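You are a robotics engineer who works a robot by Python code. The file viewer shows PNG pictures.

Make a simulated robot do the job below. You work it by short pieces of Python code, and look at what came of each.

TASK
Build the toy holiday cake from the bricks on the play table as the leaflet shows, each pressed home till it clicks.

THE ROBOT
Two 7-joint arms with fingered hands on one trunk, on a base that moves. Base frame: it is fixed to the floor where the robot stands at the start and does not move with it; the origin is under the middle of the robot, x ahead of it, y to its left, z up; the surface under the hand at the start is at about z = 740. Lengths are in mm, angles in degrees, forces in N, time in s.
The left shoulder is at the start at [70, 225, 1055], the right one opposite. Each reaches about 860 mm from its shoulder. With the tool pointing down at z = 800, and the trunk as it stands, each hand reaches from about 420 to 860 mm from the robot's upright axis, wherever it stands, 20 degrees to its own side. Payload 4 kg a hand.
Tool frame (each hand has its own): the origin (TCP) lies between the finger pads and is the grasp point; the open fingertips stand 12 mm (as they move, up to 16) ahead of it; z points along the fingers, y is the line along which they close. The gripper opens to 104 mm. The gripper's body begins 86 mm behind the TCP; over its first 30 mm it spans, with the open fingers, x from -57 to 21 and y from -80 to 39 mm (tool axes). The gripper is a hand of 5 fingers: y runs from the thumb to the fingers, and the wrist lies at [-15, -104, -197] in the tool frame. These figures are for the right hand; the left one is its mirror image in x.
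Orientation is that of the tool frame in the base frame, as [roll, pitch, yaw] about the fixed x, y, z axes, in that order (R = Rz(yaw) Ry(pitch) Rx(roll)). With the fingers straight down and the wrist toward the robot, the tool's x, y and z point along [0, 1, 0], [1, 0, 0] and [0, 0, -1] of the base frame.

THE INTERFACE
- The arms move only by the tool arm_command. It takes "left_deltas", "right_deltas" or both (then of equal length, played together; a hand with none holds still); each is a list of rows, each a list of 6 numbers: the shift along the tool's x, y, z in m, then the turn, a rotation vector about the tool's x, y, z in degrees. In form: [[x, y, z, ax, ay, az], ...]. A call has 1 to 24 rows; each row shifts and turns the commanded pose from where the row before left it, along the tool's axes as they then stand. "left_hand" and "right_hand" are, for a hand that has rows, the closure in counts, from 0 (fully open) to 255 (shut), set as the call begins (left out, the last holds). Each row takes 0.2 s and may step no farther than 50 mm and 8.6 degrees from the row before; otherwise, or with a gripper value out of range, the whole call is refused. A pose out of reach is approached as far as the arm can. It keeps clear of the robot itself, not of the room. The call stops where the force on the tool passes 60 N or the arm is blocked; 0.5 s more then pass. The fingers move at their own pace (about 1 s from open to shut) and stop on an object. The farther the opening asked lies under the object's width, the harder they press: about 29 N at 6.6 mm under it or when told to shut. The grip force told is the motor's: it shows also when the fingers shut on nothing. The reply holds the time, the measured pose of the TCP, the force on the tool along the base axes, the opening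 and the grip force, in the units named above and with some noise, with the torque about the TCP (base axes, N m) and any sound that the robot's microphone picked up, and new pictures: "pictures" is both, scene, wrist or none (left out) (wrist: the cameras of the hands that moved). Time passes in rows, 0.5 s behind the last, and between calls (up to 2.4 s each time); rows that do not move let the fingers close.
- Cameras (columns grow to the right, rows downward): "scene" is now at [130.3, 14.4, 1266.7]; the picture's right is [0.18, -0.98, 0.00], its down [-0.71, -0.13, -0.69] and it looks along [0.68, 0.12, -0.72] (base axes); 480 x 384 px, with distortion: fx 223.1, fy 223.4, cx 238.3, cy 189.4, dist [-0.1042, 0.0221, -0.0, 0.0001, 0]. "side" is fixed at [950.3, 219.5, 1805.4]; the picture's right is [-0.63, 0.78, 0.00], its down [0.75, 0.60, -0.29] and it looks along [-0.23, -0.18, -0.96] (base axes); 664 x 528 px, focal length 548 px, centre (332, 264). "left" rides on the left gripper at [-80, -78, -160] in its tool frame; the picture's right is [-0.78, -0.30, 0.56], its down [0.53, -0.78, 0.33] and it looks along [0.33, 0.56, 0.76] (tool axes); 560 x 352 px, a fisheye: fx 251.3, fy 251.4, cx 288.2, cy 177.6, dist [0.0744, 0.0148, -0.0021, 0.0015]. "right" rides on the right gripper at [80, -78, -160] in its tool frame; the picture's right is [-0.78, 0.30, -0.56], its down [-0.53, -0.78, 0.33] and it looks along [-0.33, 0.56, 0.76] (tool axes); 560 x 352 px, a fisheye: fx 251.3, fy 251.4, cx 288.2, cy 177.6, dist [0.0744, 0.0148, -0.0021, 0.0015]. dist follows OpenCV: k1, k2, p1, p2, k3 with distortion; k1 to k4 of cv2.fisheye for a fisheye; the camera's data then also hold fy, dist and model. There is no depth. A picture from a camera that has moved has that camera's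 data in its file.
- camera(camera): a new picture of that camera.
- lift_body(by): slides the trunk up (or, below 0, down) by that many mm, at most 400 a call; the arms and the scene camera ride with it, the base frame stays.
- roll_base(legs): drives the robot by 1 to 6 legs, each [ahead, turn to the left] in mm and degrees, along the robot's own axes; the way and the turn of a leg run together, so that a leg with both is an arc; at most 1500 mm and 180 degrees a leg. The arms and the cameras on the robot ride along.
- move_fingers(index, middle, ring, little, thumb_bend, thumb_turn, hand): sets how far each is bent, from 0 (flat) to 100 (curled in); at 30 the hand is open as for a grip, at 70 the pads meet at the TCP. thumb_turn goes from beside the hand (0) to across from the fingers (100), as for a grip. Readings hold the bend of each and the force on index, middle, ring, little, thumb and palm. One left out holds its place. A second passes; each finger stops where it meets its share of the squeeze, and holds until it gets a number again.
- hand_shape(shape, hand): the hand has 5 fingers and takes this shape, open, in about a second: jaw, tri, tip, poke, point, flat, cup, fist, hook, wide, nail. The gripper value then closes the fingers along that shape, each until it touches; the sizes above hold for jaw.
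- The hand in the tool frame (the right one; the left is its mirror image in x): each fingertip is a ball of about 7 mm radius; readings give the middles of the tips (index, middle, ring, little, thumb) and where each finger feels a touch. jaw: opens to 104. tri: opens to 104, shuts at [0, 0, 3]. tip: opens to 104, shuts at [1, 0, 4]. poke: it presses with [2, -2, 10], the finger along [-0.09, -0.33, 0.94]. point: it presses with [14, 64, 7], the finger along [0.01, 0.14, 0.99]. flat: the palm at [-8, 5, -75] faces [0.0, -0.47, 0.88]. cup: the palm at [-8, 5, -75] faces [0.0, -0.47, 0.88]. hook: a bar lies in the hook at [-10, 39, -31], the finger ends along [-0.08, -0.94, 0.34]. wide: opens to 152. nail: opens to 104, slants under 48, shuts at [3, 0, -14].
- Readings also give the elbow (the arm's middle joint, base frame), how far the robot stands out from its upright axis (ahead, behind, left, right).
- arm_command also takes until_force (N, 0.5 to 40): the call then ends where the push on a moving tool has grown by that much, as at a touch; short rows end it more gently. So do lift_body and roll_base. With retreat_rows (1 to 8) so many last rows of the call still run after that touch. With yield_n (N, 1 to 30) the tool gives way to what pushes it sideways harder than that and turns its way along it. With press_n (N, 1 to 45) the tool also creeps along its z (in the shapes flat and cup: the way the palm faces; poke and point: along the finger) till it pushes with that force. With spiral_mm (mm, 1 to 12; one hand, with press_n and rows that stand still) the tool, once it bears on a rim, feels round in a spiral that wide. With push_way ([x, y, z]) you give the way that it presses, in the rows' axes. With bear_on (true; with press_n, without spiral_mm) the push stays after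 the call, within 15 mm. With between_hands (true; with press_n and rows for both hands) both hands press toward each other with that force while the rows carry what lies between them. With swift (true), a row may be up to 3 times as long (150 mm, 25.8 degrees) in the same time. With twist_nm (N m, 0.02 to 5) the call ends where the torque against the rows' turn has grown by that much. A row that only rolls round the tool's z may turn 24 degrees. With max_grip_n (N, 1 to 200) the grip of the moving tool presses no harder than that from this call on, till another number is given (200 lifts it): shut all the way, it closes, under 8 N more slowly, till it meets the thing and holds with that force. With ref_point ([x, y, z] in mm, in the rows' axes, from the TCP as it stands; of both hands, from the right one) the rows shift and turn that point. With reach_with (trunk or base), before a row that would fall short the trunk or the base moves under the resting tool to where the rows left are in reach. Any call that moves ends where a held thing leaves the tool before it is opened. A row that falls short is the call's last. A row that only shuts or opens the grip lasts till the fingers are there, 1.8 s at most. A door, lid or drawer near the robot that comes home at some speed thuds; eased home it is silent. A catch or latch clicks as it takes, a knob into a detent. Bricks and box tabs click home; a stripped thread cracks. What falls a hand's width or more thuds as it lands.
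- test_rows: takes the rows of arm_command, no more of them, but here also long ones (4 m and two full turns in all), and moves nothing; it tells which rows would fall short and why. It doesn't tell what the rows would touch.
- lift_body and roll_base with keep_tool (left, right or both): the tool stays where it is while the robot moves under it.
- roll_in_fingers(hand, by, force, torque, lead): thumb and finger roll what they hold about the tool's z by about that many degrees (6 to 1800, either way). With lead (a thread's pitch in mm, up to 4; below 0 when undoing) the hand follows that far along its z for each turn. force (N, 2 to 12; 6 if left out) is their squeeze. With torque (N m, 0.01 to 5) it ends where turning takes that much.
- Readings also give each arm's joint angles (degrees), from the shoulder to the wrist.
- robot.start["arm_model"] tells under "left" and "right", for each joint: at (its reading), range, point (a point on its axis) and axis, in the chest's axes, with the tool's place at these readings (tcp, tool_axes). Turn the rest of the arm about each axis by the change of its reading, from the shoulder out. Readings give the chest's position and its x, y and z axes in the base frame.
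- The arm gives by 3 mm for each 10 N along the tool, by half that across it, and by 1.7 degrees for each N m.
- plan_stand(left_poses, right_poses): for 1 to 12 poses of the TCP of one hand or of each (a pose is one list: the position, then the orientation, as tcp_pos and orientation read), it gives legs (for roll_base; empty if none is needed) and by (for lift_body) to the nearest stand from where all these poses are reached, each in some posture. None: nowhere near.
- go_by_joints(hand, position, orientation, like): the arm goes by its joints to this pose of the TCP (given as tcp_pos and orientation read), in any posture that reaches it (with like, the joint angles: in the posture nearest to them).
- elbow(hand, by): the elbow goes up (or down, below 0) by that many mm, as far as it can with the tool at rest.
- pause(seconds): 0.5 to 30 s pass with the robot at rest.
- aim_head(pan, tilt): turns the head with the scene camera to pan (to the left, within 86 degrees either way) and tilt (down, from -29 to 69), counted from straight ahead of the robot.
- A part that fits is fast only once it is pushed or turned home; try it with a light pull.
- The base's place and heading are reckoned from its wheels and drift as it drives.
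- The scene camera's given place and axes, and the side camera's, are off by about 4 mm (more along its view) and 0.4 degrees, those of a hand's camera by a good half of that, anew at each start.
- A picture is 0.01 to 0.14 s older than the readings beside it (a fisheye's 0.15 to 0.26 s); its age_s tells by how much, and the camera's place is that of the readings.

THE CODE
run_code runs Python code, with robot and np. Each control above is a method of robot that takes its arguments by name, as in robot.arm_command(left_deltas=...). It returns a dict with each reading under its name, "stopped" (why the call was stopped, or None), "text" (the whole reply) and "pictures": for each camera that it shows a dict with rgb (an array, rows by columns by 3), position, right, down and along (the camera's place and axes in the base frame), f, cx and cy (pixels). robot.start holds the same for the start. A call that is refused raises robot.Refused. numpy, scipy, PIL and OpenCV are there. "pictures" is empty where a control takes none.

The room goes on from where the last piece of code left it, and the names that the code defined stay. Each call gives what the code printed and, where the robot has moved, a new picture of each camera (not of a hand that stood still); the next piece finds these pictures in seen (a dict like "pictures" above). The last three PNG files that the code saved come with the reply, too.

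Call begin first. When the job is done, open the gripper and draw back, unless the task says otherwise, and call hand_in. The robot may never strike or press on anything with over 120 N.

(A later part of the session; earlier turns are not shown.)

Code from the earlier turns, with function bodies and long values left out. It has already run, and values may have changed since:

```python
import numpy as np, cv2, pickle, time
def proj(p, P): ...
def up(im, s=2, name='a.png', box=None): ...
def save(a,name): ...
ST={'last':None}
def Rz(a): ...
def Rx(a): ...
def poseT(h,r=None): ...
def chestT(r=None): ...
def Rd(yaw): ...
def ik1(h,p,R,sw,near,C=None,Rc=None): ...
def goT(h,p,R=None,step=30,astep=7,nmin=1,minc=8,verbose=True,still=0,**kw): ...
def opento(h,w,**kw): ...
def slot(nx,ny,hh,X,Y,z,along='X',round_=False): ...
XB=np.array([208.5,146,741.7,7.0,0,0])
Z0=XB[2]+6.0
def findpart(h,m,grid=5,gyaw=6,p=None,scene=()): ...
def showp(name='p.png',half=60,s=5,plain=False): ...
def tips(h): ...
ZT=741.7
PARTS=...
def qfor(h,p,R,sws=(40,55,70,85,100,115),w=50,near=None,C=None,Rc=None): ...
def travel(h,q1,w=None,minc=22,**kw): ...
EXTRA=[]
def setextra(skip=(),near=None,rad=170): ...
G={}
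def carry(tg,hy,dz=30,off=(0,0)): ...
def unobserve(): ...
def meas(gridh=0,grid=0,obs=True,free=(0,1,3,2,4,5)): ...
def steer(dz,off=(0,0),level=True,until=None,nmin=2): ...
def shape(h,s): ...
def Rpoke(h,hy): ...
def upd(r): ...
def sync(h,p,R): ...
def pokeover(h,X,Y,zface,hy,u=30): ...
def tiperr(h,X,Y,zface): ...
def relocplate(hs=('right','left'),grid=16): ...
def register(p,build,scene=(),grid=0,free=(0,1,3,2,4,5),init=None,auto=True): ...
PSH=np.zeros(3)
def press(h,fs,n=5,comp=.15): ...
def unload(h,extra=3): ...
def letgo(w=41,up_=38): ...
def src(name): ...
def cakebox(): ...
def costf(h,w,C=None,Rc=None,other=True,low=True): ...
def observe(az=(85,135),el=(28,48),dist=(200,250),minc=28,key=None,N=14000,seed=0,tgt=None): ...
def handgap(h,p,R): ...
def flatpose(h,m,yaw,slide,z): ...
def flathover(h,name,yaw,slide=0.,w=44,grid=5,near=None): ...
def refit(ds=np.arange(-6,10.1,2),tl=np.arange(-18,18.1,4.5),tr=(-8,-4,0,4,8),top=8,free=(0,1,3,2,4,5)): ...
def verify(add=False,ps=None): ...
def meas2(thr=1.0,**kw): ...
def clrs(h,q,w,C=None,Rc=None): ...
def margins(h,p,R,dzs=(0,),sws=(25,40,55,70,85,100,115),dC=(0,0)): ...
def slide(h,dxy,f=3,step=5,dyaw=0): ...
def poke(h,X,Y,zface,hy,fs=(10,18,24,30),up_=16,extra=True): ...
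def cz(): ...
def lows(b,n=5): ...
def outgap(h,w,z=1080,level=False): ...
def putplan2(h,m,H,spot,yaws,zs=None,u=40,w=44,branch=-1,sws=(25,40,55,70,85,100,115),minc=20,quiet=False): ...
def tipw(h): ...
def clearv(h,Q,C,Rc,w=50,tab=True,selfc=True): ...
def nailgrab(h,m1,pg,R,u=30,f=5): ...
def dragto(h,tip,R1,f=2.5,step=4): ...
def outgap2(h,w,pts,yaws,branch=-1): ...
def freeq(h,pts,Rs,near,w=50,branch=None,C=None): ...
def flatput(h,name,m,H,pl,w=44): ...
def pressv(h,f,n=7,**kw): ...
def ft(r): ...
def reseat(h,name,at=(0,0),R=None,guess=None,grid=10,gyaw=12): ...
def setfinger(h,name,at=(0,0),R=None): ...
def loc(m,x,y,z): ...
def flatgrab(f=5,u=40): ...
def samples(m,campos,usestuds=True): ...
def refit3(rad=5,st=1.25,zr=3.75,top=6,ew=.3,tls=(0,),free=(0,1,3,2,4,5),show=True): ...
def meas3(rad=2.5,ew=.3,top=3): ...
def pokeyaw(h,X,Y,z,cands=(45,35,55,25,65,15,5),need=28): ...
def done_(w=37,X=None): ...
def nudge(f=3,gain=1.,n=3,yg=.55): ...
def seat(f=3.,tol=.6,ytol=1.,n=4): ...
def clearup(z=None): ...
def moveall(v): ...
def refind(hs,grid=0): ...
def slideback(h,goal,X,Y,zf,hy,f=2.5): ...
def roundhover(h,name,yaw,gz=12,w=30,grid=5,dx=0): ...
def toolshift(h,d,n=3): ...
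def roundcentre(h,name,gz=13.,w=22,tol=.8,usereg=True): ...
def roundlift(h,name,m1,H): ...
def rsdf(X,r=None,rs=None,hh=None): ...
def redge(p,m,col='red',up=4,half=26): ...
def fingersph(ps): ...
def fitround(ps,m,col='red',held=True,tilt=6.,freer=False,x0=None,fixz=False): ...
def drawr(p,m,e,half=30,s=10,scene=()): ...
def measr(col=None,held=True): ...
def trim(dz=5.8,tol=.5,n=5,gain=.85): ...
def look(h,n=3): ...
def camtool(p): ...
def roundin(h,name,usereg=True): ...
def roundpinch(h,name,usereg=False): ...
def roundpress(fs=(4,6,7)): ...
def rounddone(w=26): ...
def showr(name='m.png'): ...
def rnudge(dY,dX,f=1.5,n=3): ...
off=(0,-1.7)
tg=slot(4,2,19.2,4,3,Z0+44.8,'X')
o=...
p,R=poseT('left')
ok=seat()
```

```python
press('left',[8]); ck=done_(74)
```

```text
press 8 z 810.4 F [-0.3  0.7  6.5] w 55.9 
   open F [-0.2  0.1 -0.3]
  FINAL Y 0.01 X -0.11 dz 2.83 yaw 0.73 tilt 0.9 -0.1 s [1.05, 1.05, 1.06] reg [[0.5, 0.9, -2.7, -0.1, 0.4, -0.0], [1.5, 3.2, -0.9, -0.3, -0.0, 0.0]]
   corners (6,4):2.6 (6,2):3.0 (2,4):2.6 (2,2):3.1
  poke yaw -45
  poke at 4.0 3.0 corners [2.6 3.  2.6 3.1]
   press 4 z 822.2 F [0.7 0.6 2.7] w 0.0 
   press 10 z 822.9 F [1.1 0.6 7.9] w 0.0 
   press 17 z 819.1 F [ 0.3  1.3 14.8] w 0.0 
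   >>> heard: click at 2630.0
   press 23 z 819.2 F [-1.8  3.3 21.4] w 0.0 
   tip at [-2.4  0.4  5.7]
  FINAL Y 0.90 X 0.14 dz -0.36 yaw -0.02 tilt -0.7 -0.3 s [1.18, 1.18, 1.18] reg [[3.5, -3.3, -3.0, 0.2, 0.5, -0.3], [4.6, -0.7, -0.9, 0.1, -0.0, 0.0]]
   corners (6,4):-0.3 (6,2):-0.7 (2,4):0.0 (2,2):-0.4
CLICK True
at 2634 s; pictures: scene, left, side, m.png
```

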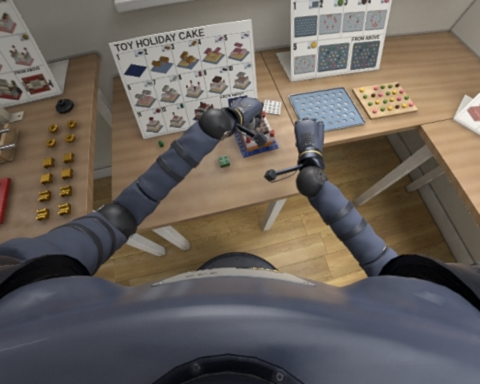

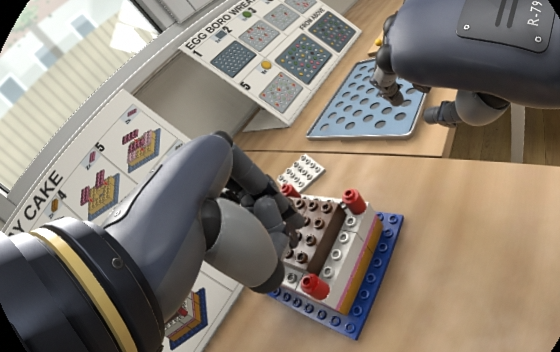

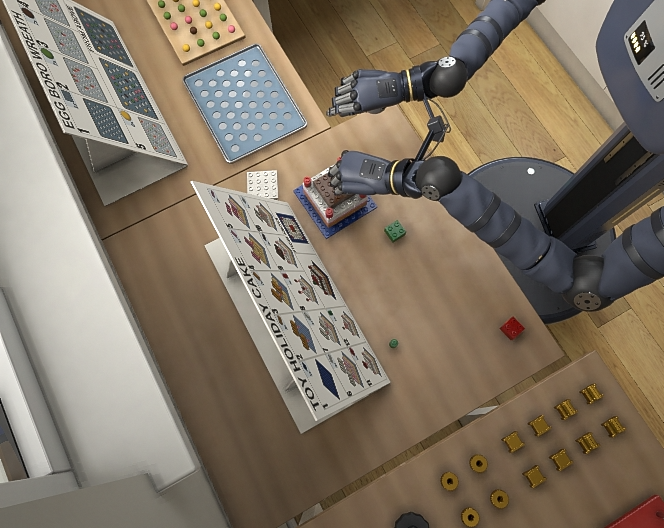

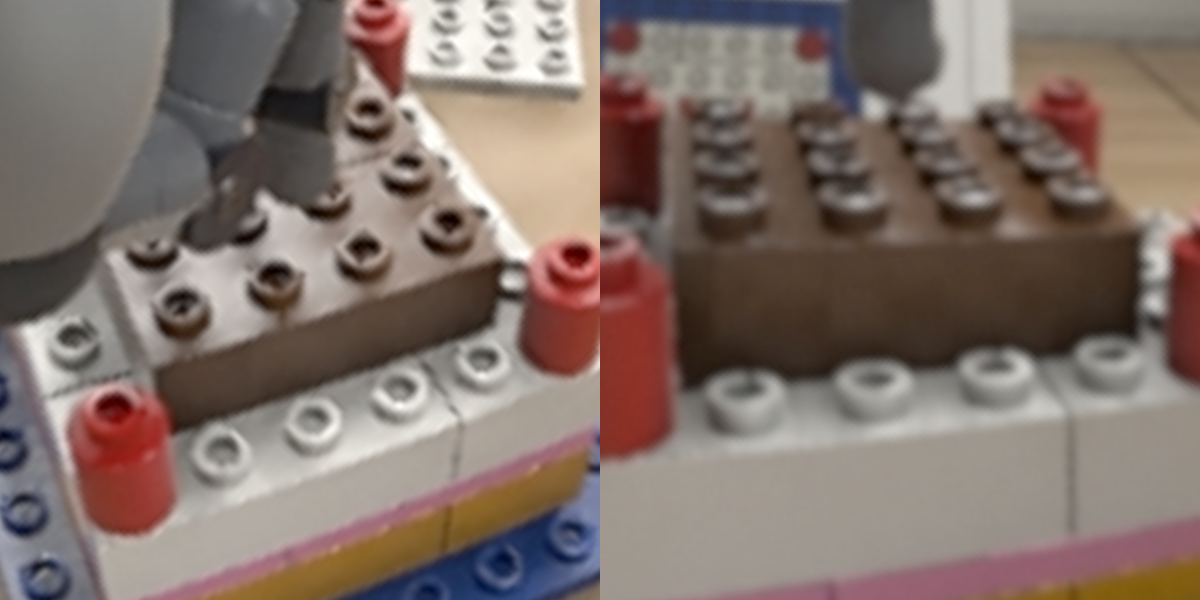

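```python
clearup(); opento('left',20); G['h']='right'; unobserve()
h='right'; C,Rc=chestT(); setextra(['wplate'],PARTS['wplate']['x'],500); print(np.round(XB,1), list(EXTRA) if not isinstance(EXTRA,dict) else EXTRA.keys())
off0=np.array([2.1,.5,3.])
for t,hy in (((346,49),-15),((346,49),-5),((346,49),5),((330,49),5),((290,40),20),((250,38),25),((150,38),25),((62,6),25)):
    for sw in (35,55):
        R=Rpoke(h,hy); p=np.r_[t,ZT+13.4]-R@off0
        q,mg=ik1(h,p,R,sw,np.array([35,20,-45,70,30,-50,20.])); print(t,hy,sw,round(mg),np.round(q),[k[:2] for k in clrs(h,q,20) if k[0] not in('table',)][:3])
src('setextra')
```

```text
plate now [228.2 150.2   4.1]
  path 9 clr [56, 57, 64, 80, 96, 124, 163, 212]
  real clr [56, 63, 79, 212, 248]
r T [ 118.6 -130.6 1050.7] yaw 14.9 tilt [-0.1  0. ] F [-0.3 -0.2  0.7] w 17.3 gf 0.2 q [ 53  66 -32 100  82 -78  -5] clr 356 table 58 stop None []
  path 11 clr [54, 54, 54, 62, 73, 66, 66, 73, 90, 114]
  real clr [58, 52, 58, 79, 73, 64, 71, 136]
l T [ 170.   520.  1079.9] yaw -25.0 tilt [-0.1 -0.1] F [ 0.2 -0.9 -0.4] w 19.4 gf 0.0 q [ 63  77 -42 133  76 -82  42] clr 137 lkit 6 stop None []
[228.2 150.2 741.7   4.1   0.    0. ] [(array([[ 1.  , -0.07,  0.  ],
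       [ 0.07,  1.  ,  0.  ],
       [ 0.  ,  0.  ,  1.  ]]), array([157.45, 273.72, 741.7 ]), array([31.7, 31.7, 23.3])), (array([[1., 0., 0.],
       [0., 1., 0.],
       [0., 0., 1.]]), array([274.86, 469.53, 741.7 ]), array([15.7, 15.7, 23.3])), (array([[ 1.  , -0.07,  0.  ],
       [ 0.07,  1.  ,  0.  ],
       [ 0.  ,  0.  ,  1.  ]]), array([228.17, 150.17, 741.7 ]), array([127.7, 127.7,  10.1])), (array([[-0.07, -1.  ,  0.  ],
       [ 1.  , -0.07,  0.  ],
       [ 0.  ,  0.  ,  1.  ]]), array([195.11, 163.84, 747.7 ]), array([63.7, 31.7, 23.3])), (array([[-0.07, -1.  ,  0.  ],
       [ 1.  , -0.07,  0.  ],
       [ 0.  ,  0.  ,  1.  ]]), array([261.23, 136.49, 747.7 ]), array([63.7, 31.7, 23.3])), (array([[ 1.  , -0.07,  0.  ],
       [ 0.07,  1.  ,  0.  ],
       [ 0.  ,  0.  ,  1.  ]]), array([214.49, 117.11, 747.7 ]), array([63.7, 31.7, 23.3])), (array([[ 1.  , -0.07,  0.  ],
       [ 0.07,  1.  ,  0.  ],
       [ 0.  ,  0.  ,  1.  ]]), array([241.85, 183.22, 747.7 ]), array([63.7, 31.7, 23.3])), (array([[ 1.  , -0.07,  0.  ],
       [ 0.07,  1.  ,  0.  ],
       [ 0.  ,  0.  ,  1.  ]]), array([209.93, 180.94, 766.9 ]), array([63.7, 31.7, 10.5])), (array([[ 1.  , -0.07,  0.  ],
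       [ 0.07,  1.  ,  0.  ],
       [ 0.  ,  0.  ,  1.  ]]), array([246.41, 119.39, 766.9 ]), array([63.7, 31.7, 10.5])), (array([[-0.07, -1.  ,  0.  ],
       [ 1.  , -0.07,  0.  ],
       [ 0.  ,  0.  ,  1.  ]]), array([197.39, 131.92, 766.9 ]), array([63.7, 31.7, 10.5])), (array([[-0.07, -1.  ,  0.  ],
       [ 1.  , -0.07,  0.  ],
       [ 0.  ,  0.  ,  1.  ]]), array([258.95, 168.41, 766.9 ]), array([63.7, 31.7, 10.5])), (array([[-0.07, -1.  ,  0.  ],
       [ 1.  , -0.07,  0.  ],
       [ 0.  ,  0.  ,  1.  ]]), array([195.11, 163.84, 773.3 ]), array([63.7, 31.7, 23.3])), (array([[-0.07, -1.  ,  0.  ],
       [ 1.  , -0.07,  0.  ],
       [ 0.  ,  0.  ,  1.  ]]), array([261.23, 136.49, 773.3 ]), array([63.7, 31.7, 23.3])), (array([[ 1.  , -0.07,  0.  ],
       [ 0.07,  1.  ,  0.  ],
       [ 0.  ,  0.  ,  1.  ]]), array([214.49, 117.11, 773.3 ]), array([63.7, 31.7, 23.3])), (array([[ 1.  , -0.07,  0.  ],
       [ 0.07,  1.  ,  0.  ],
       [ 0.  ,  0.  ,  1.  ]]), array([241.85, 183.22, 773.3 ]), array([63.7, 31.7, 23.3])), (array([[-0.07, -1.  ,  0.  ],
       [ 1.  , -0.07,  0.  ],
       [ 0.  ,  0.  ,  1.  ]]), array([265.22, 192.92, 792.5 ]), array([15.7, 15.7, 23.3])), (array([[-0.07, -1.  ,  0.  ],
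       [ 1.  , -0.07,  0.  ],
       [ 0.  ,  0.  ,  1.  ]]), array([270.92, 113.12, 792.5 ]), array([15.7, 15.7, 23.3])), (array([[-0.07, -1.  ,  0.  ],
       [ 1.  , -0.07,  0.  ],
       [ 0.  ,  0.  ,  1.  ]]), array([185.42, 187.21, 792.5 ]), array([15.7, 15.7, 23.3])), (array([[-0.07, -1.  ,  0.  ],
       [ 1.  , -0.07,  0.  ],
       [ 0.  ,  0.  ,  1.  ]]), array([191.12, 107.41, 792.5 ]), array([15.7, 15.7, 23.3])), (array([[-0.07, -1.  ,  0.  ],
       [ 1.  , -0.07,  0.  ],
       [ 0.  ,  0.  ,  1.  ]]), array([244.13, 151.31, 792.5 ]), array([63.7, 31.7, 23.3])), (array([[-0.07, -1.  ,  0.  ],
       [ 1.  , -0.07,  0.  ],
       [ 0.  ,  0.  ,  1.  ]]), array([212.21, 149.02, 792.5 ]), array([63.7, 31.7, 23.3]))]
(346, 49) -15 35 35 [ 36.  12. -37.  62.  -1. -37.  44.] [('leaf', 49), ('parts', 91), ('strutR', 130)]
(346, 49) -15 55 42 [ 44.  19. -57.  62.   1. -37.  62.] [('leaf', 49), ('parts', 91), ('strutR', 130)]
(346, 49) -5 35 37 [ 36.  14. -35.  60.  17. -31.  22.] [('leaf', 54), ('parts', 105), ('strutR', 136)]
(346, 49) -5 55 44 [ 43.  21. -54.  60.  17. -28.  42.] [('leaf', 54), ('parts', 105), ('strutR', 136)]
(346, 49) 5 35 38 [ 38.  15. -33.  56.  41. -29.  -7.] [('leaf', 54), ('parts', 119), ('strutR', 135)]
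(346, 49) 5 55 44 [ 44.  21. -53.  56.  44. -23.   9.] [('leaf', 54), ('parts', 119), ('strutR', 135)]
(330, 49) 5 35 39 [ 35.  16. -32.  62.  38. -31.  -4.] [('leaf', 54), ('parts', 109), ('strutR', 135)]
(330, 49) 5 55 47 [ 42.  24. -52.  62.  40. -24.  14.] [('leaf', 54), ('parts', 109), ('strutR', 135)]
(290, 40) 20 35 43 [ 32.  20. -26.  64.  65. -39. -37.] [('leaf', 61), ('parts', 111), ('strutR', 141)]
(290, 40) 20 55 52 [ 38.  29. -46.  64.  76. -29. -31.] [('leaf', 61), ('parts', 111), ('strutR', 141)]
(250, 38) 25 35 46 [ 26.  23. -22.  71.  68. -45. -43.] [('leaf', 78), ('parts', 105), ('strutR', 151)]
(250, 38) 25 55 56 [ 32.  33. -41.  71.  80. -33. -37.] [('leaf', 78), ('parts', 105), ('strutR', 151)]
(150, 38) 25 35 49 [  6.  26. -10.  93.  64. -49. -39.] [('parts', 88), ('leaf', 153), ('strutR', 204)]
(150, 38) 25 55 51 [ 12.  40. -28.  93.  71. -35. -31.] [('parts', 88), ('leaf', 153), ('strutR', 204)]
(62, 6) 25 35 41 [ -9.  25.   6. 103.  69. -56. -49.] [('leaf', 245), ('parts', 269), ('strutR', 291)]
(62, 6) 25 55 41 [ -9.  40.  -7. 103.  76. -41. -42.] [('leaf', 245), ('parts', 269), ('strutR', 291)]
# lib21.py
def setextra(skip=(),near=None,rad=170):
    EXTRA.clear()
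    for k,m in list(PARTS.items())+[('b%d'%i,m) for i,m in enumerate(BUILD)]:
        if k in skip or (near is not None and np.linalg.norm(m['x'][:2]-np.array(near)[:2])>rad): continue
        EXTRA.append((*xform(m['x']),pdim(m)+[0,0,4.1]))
at 2652 s; pictures: scene, right, left, side
```

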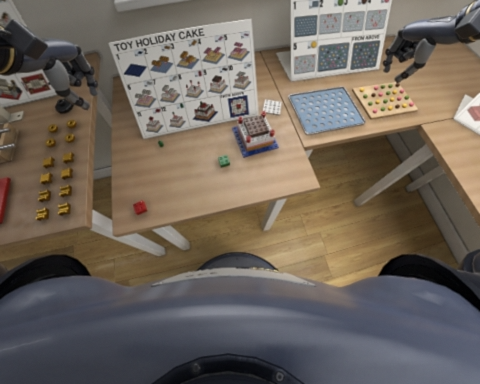

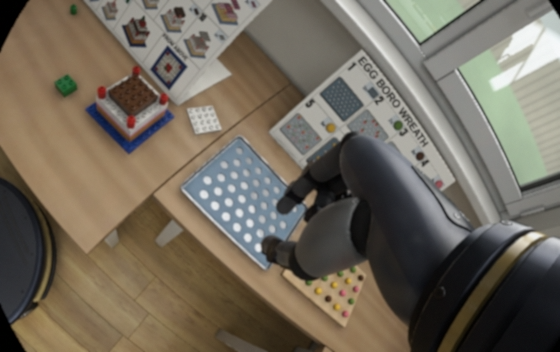

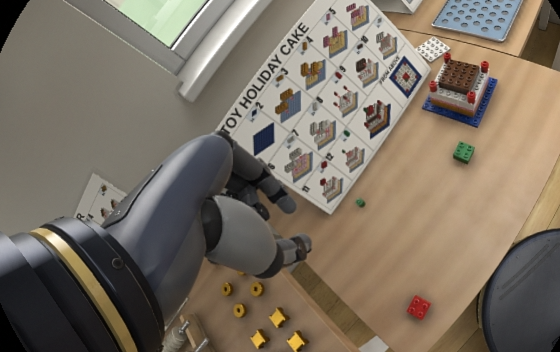

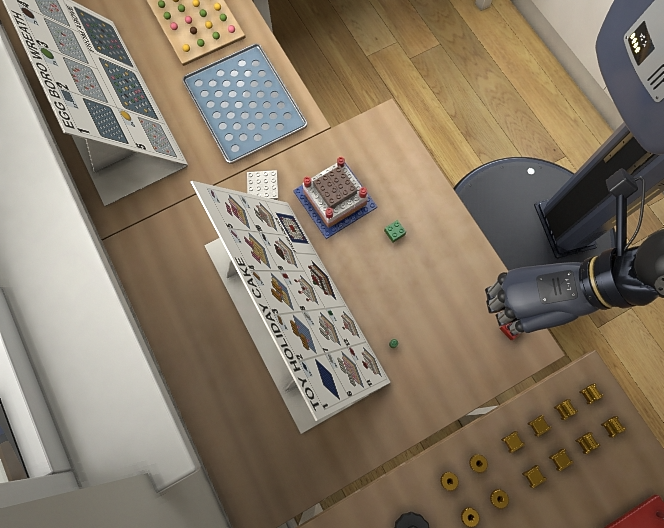

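```python
h='right'; shape(h,'poke'); m=PARTS['wplate']; setextra(['wplate'],m['x'],300)
R=Rpoke(h,-10); p=np.r_[m['x'][:2],ZT+13.4+42]-R@off0
travel(h,qfor(h,p,R,sws=(45,55),w=20,near=np.array([40,18,-50,62,8,-32,45.])),20)
m1,pic=findpart(h,m,grid=5,gyaw=3); showp(); PARTS['wplate']=m1
EXTRA.clear(); setfinger(h,'wplate',(0,0),R)
```

```text
path 8 clr [246, 207, 167, 128, 90, 56, 27]
  real clr [128, 91, 58, 28]
r T [343.8  46.5 799.8] yaw -11.1 tilt [-19.3   5.1] F [-0.5 -1.3 -0.3] w 0.1 gf 0.1 q [ 39  18 -42  68  10 -39  39] clr 56 leaf 50 stop None []
  part [346.8  49.  741.7 -25.2] moved [ 0.5 -0.2  0.1] s 1.11 [611]
   pressv 3.5 tips [[345.3, 50.2, 11.2], [327.8, 52.4, 50.9]] F [ 0.4 -0.8  1.8] [1.6, 0.1, 0.0, 0.0, 0.0, 0.1] w 0.1
at 2664 s; pictures: scene, right, side, p.png
```

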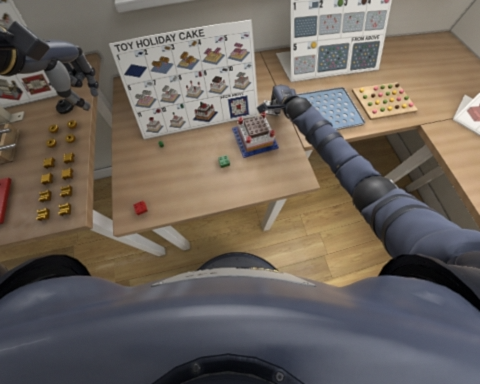

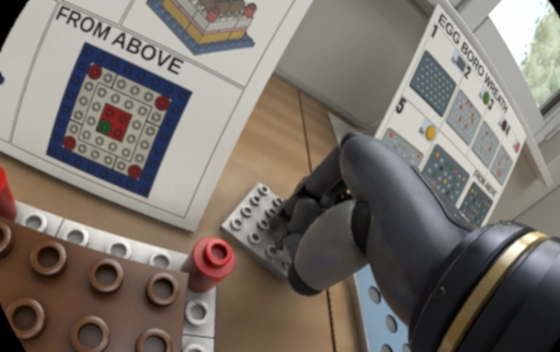

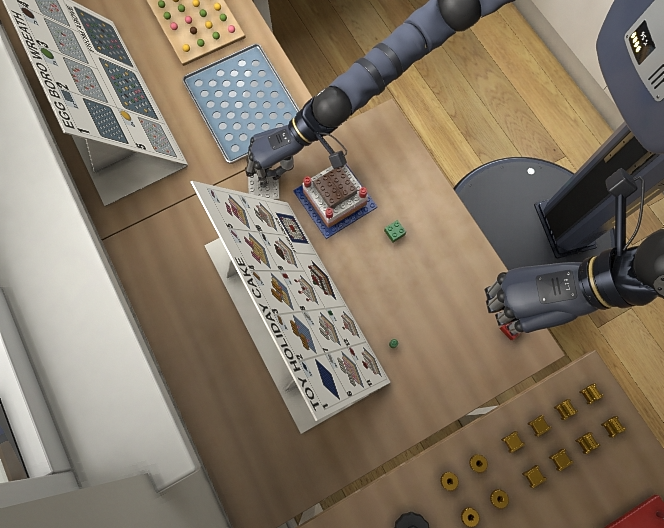

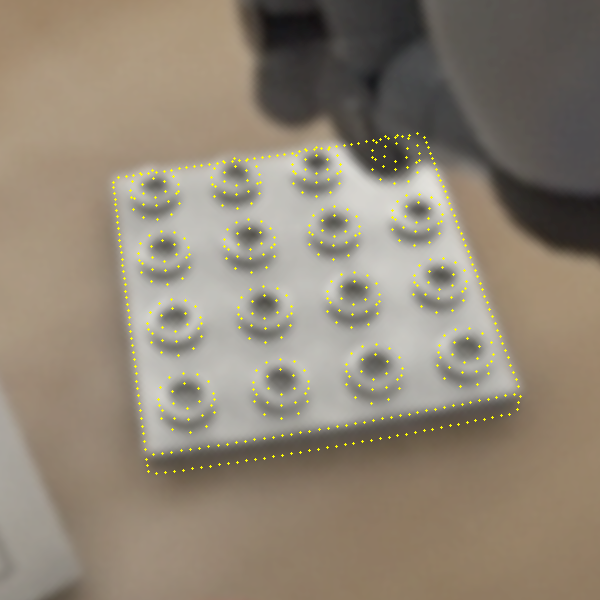

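```python
dragto(h,(337,42),Rpoke(h,10),f=3,step=1.5)
dragto(h,(312,39),Rpoke(h,26),f=3,step=2.5)
t=tipw(h)[0]; p=look(h,2); m1,_=findpart(h,dict(PARTS['wplate'],x=np.r_[t[:2],ZT,-3,0,0]),grid=5,gyaw=12,p=p); showp(); PARTS['wplate']=m1
```

```text
tip [336.9  42.3 753.7] F [0.4 1.2 3.6] q [ 52.  26. -70.  54.  66. -14.   0.] sw 73 cz 1198 [('leaf', 58), ('egg', 135)] 
  tip [313.3  38.3 753.7] F [0.9 0.6 4.8] q [ 48.  26. -58.  49. 105. -30. -55.] sw 65 cz 1198 [('leaf', 52), ('strutR', 133)] 
  part [314.3  40.6 741.7 -19.7] moved [  1.1   2.3 -16.7] s 1.06 [413]
at 2670 s; pictures: scene, right, side, p.png
```

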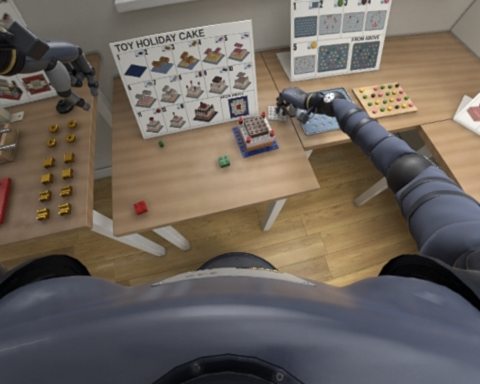

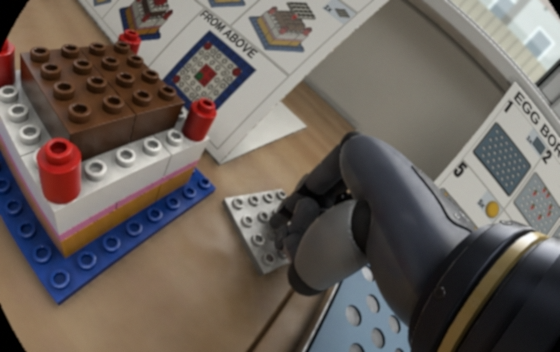

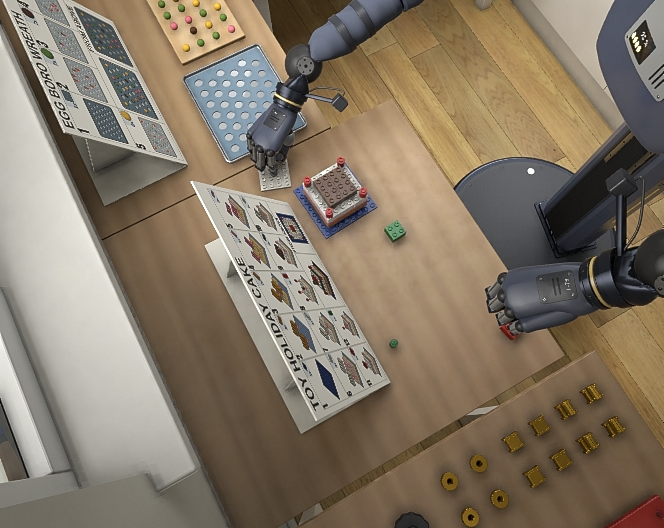

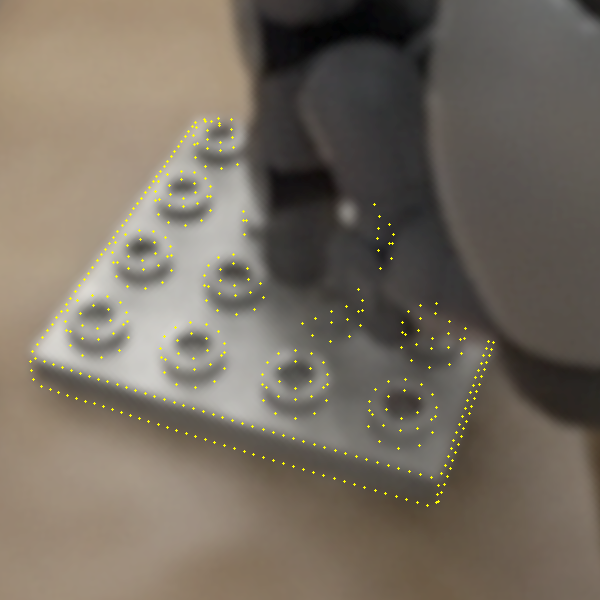

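```python
PSH[:]=0; unload(h,6); goT(h,poseT(h)[0]+[0,0,55],step=10,minc=15,verbose=False)
m=PARTS['wplate']; setextra(['wplate'],m['x'],300); R=Rd(m['x'][3])
goT(h,np.r_[m['x'][:2],ZT+85],R,step=10); shape(h,'tip'); opento(h,18); upd(robot.pause(seconds=1.5)); print(tips(h))
goT(h,np.r_[m['x'][:2],ZT+50],R,step=10)
m1,_=findpart(h,m,grid=5,gyaw=3); showp(); PARTS['wplate']=m1
```

```text
r T [314.6  39.9 826.2] yaw -19.6 tilt [ 0.  -0.1] F [-0.1 -0.5 -0.6] w 0.1 gf 0.2 q [ 62  24 -73  68  35 -61  56] clr 74 leaf 58 stop None []
[[  0.   15.8   4.6]
 [ -0.1 -16.5   2.8]]
r T [313.4  39.7 792.5] yaw -19.7 tilt [-0.1 -0.1] F [ 0.7  0.4 -0.3] w 17.1 gf 0.1 q [ 60  22 -74  64  32 -58  56] clr 68 leaf 50 stop None []
  part [308.4  37.4 741.7 -19.9] moved [-5.9 -3.2 -0.1] s 1.21 [538]
at 2681 s; pictures: scene, right, side, p.png
```

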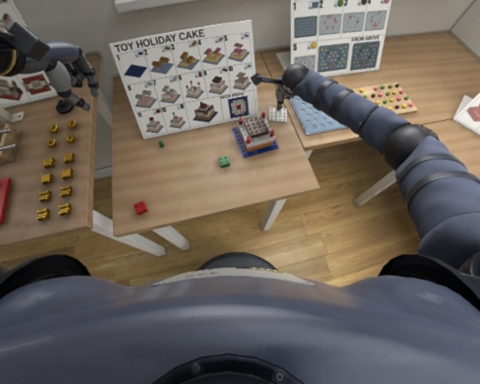

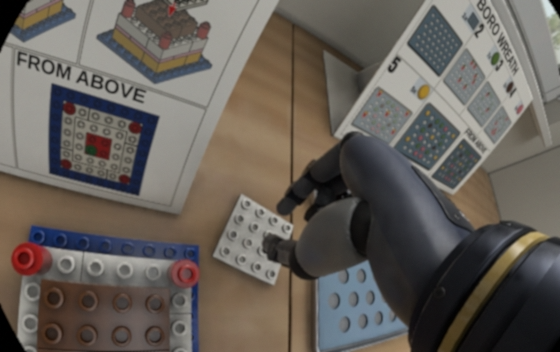

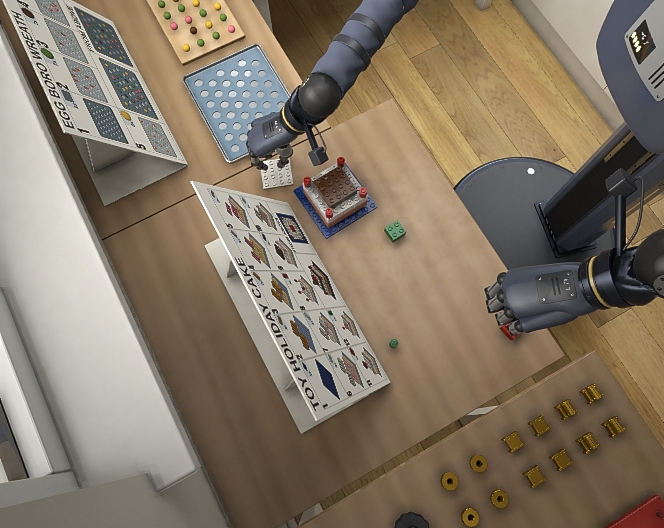

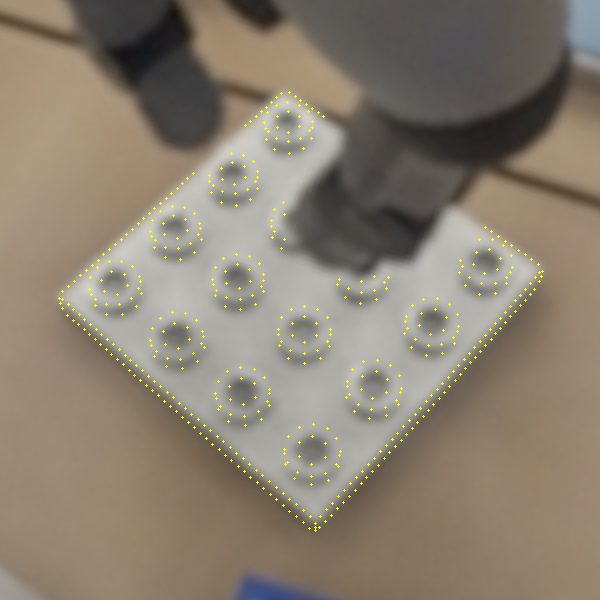

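```python
code='''
def twoR(h,yaw):
    t=tips(h); return Rd(yaw)@Rx(-np.degrees(np.arctan2(t[0,2]-t[1,2],t[0,1]-t[1,1])))
def settwo(h,name,at=(0,0)):
    m=PARTS[name]; R=twoR(h,m['x'][3]); mid=tips(h).mean(0); tg=np.r_[m['x'][:2]+(Rz(m['x'][3])@np.r_[at,0])[:2],ZT+13.4]; c=tg-R@mid; EXTRA.clear()
    goT(h,c+[0,0,16],R,step=6,minc=12,verbose=False); e=tipw(h).mean(0)-tg
    goT(h,poseT(h)[0]-[e[0],e[1],e[2]-4],R,step=3,until_force=2,minc=12,verbose=False); pressv(h,3,8)
def dragtwo(h,xy,dyaw=0,f=3,step=3):
    p,R=poseT(h); mid=tips(h).mean(0); tl=tips(h)[0]; R1=Rz(dyaw)@R; t0=p+R@mid
    n=max(np.linalg.norm(np.array(xy)-t0[:2])/step,abs(dyaw)/2.5,2); tip=np.r_[xy,t0[2]]+R1@(tl-mid)
    dragto(h,tip,R1,f=f,step=max(np.linalg.norm((tip-(p+R@tl))[:2])/n,.1))
def seeplate(h,name,dyaw=0):
    t=tipw(h).mean(0); m1,_=findpart(h,dict(PARTS[name],x=np.r_[t[:2],ZT,PARTS[name]['x'][3]+dyaw,0,0]),grid=5,gyaw=9); showp(); PARTS[name]=m1; return m1
'''
open('lib61.py','w').write(code); exec(code)
settwo(h,'wplate'); dragtwo(h,(300,40),20); seeplate(h,'wplate',20); print(tips(h),ST['last']['right_finger forces'])
```

```text
pressv 3 tips [[325.2, 33.2, 13.6], [294.7, 44.1, 13.8]] F [-0.5 -0.1  1.9] [0.5, 0.0, 0.1, 0.0, 2.4, 0.0] w 18.5 
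  tip [309.8  41.1 756.4] F [1.1 0.9 2.7] q [ 57.  28. -77.  65.  42. -40.  36.] sw 77 cz 1199 [('leaf', 57), ('strutR', 138)] 
  part [297.3  35.9 741.7 -16.7] moved [ -0.8  -4.7 -16.9] s 1.11 [379]
[[  0.9  10.9   2.9]
 [  0.7 -11.2   1. ]] [1.7, 0.0, 0.0, 0.0, 2.2, 0.0]
at 2688 s; pictures: scene, right, side, p.png
```

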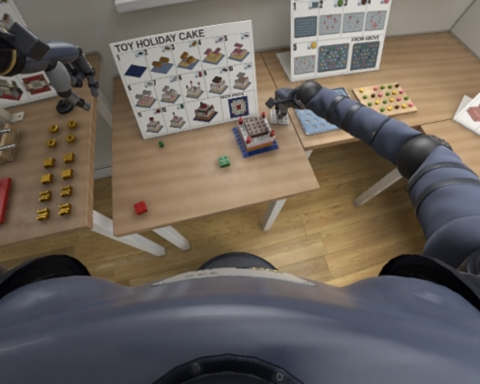

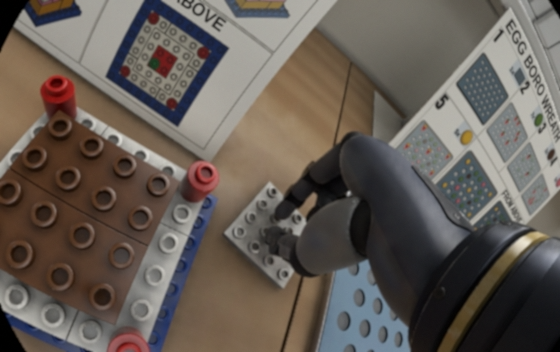

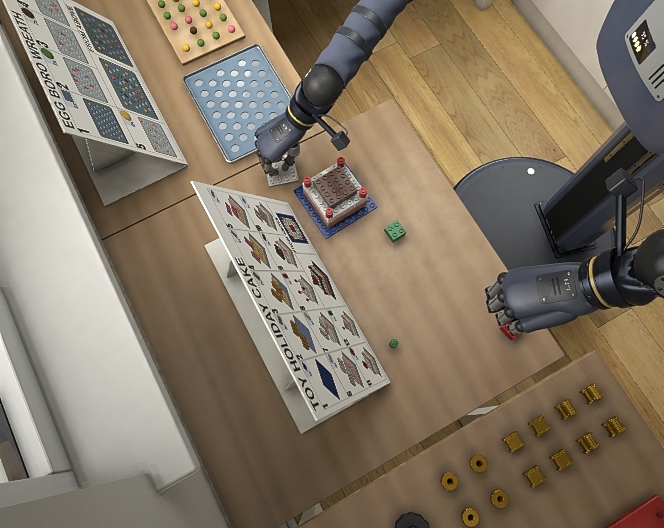

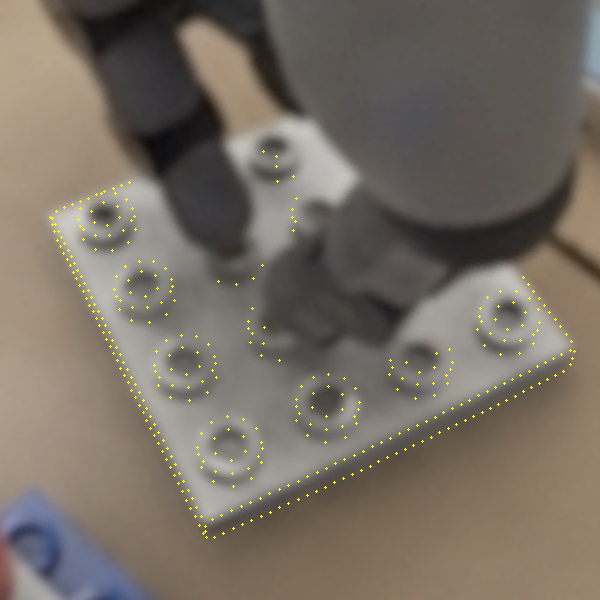

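```python
PSH[:]=0; unload(h,6); goT(h,poseT(h)[0]+[0,0,60],step=10,minc=12,verbose=False)
m=PARTS['wplate']; setextra(['wplate'],m['x'],300); shape(h,'poke'); R=Rpoke(h,15)
travel(h,qfor(h,np.r_[m['x'][:2],ZT+13.4+42]-R@off0,R,sws=(45,55),w=20,near=np.array([38,25,-45,64,60,-30,-20.])),20)
m1,pic=findpart(h,m,grid=7.5,gyaw=6); showp(); PARTS['wplate']=m1
EXTRA.clear(); setfinger(h,'wplate',(0,0),R)
dragto(h,(250,36),R,f=3,step=3); seeplate(h,'wplate') if 0 else None
t=tipw(h)[0]; m1,_=findpart(h,dict(m1,x=np.r_[t[:2],ZT,m1['x'][3],0,0]),grid=5,gyaw=6); showp('h.png'); PARTS['wplate']=m1
```

```text
path 5 clr [41, 43, 43, 27]
  real clr [46, 43, 50, 29]
r T [295.5  34.1 800.9] yaw 14.1 tilt [-19.3   5.3] F [-0.5  0.1  0.1] w 0.5 gf 0.2 q [ 39  31 -46  72  61 -31 -11] clr 74 leaf 56 stop None []
  part [298.3  37.1 741.7 -16.9] moved [ 0.9  1.2 -0.2] s 1.12 [605]
   pressv 3.5 tips [[298.5, 36.6, 10.3], [280.6, 32.0, 49.7]] F [-0.8 -0.4  3.2] [3.6, 0.0, 0.0, 0.0, 0.0, 0.1] w 0.5 
  tip [254.5  36.4 751.9] F [ 1.5 -0.8  4.3] q [ 31.  34. -45.  76.  59. -26. -11.] sw 57 cz 1199 [('leaf', 72), ('strutR', 149)] 
  part [256.4  36.9 741.7 -16.8] moved [1.9 0.5 0.1] s 1.06 [371]
at 2707 s; pictures: scene, right, side, p.png, h.png
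```

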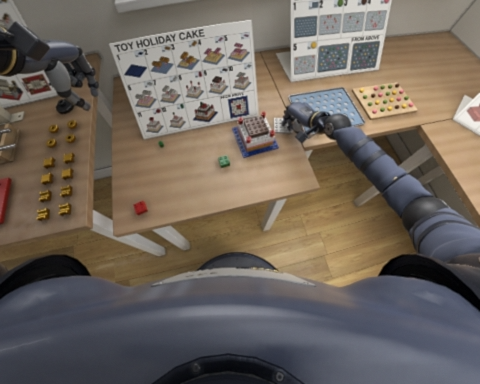

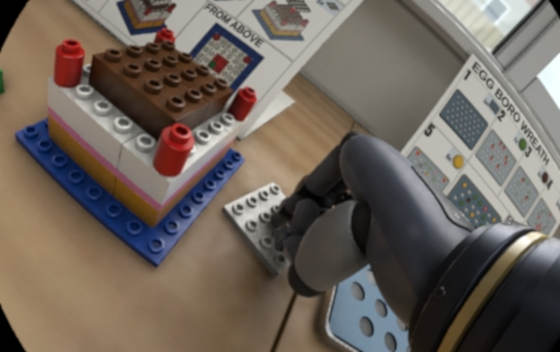

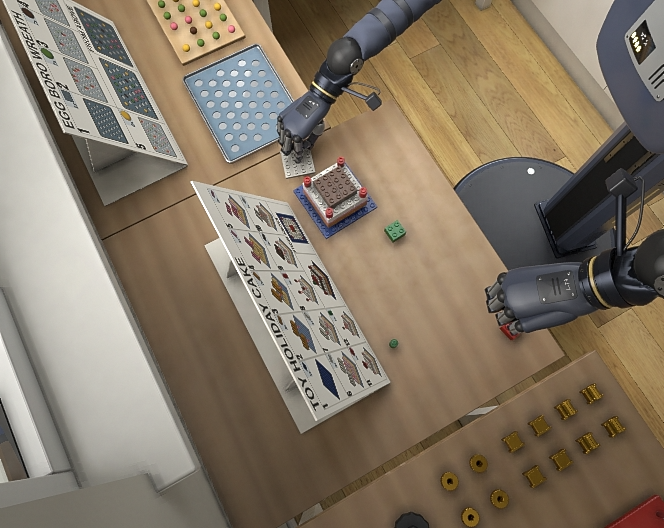

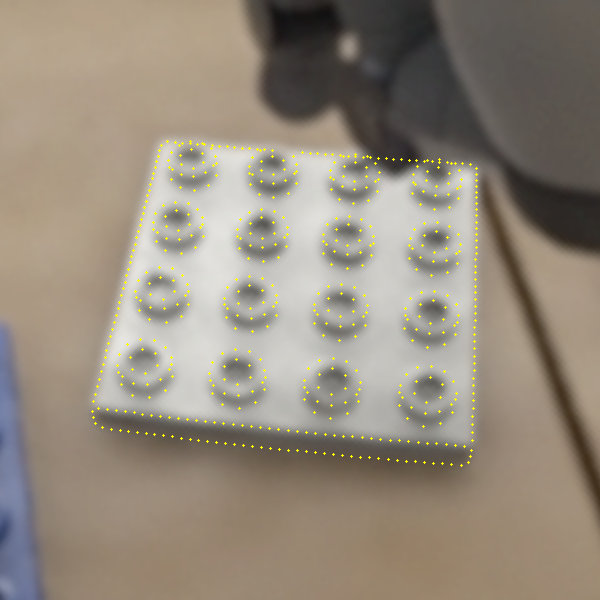

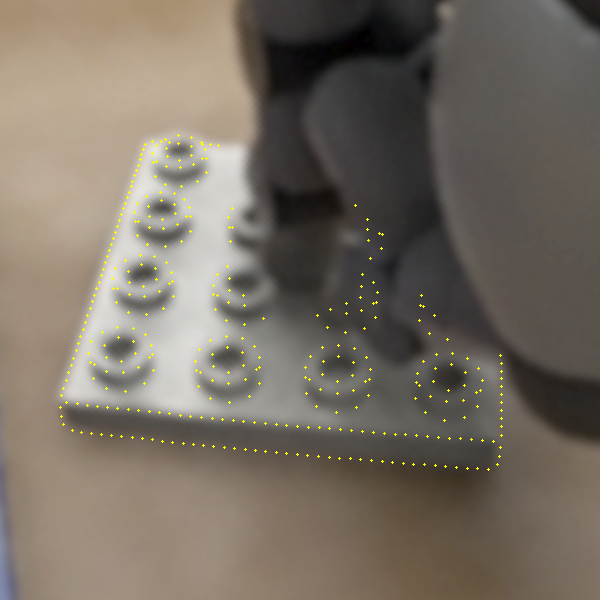

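```python
def seep(name='wplate'):
    t=tipw(h)[0]; m1,_=findpart(h,dict(PARTS[name],x=np.r_[t[:2],ZT,PARTS[name]['x'][3],0,0]),grid=5,gyaw=6); showp('h.png'); PARTS[name]=m1; return m1
dragto(h,(190,33),R,f=3,step=3); seep()
dragto(h,(128,33),R,f=3,step=3); seep()
dragto(h,(70,33),R,f=3,step=3); m1=seep()
p=ST['fp'][0]; im=up(p['rgb'],2).copy() if 0 else cv2.resize(p['rgb'],None,fx=2,fy=2,interpolation=cv2.INTER_CUBIC)
for P in (np.c_[np.linspace(0,200,41),np.zeros(41),np.full(41,ZT)],np.c_[np.zeros(41),np.linspace(0,200,41),np.full(41,ZT)]):
    for q in proj(p,P): cv2.circle(im,(int(q[0]*2+.5),int(q[1]*2+.5)),1,(0,255,0),-1)
save(im,'m.png')
```

```text
tip [187.7  32.3 751.7] F [1.1 0.2 2.6] q [ 20.  42. -40.  90.  53. -26.  -4.] sw 62 cz 1199 [('leaf', 116), ('strutR', 179)] 
  part [188.1  33.2 741.7 -16.9] moved [ 0.4  0.9 -0. ] s 1.06 [372]
  tip [129.6  33.6 750.7] F [0.8 0.2 2.7] q [  9.  47. -35. 100.  47. -23.   2.] sw 66 cz 1199 [('leaf', 164), ('strutR', 215)] 
  part [131.4  32.1 741.7 -16.8] moved [ 1.8 -1.4  0.1] s 1.08 [363]
  tip [ 70.2  33.2 751.3] F [ 1.9 -0.7  2.4] q [ -4.  52. -29. 109.  42. -21.   6.] sw 72 cz 1199 [('leaf', 217), ('strutR', 260)] 
  part [ 70.8  32.4 741.7 -17.2] moved [ 0.6 -0.9 -0.4] s 1.05 [369]
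at 2722 s; pictures: scene, right, side, h.png, m.png
```

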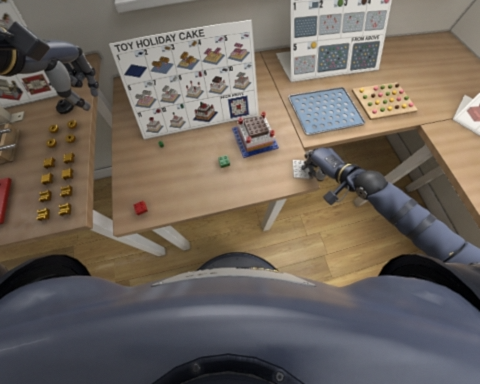

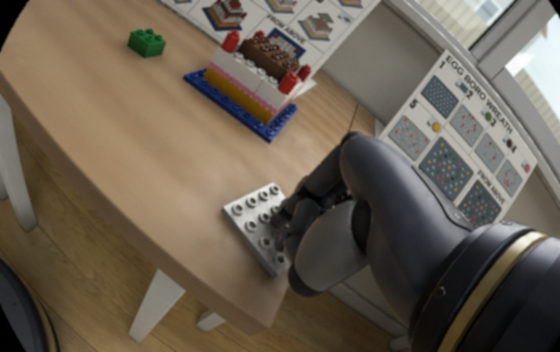

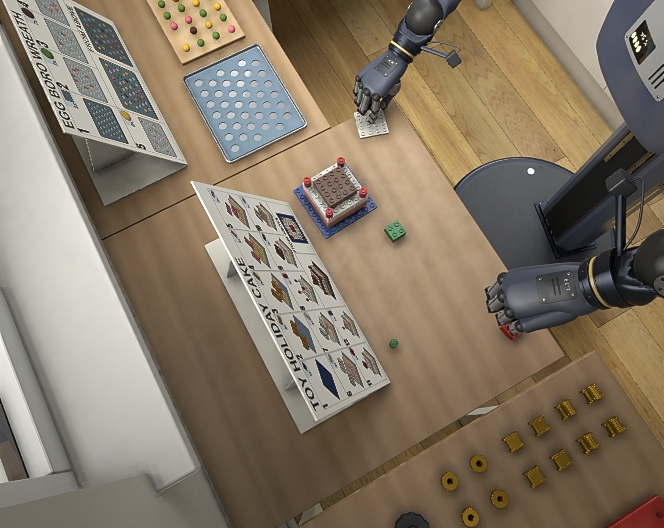

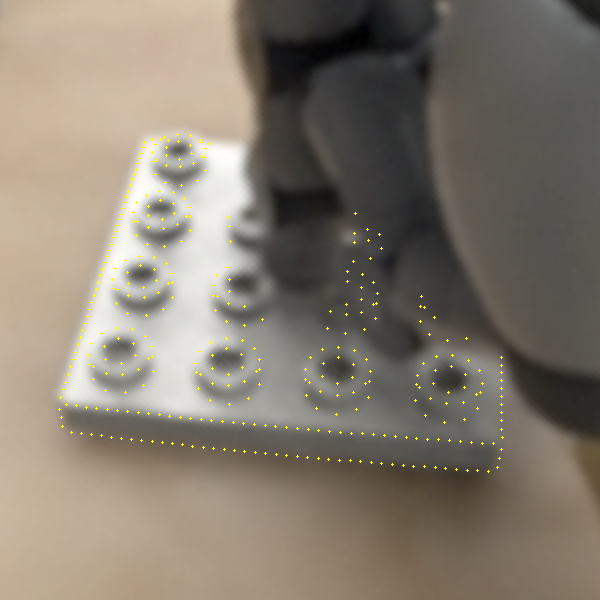

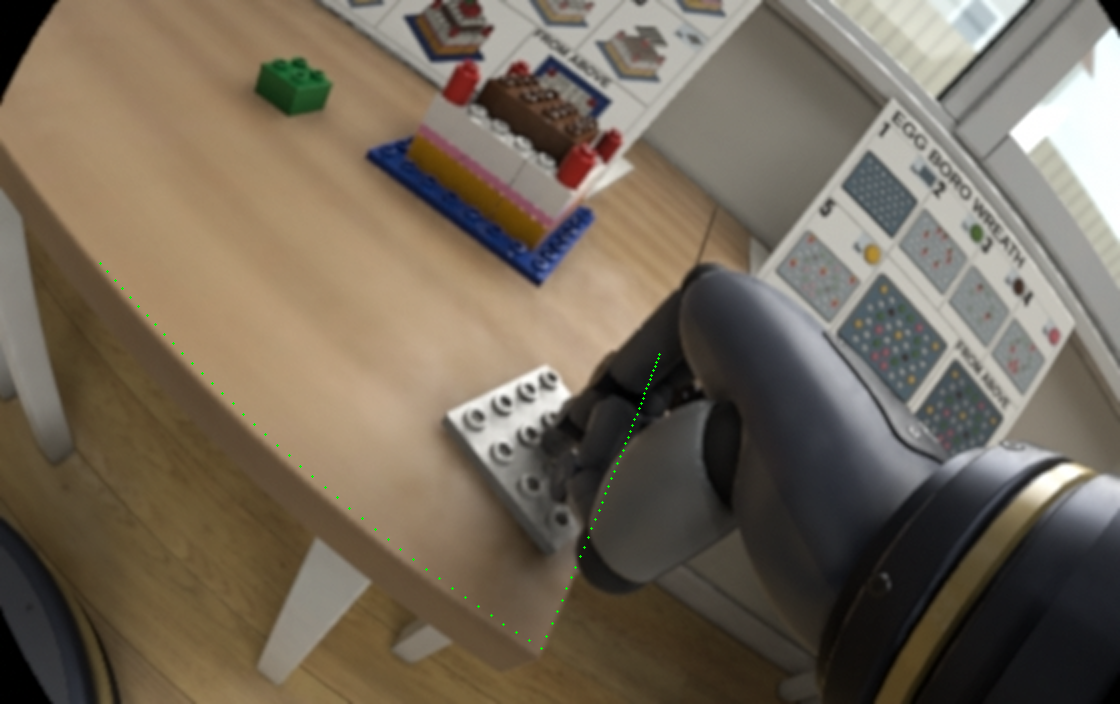

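```python
print(tips(h)[0],np.round(tipw(h)[0],1),np.round(poseT(h)[0],1))
for i in range(7):
    toolshift(h,poseT(h)[1].T@np.array([0,0,1.5]),1)
    print(tips(h)[0],np.round(tipw(h)[0],1),np.round(poseT(h)[0],1),ST['last']['right_finger forces'][0])
goT(h,poseT(h)[0]+[0,0,22],step=6,minc=12,verbose=False)
m1,_=findpart(h,PARTS['wplate'],grid=7.5,gyaw=6); showp(); PARTS['wplate']=m1
```

```text
[2.3 2.8 4.1] [ 70.2  33.2 751.2] [ 67.1  29.7 753.9]
[1.7 2.  4.2] [ 68.5  32.3 751.5] [ 65.9  29.5 754.7] 0.8
[1.2 0.6 3.9] [ 67.9  29.6 754. ] [ 66.5  27.6 757.4] 0.0
[ 1.4 -0.9  3.4] [ 66.2  29.  755.5] [ 66.4  27.3 758.9] 0.0
[ 1.4 -0.9  3.4] [ 66.7  29.5 755.6] [ 66.9  27.8 759. ] 0.0
[ 1.4 -0.9  3.4] [ 66.4  29.2 757.9] [ 66.6  27.5 761.3] 0.0
[ 1.4 -0.9  3.4] [ 66.2  30.9 759.4] [ 66.4  29.2 762.8] 0.0
[ 1.4 -0.9  3.4] [ 65.9  30.9 760.8] [ 66.1  29.2 764.2] 0.0
  part [ 67.5  30.5 741.7 -17.4] moved [-3.4 -1.8 -0.3] s 1.11 [538]
at 2728 s; pictures: scene, right, side, p.png
```

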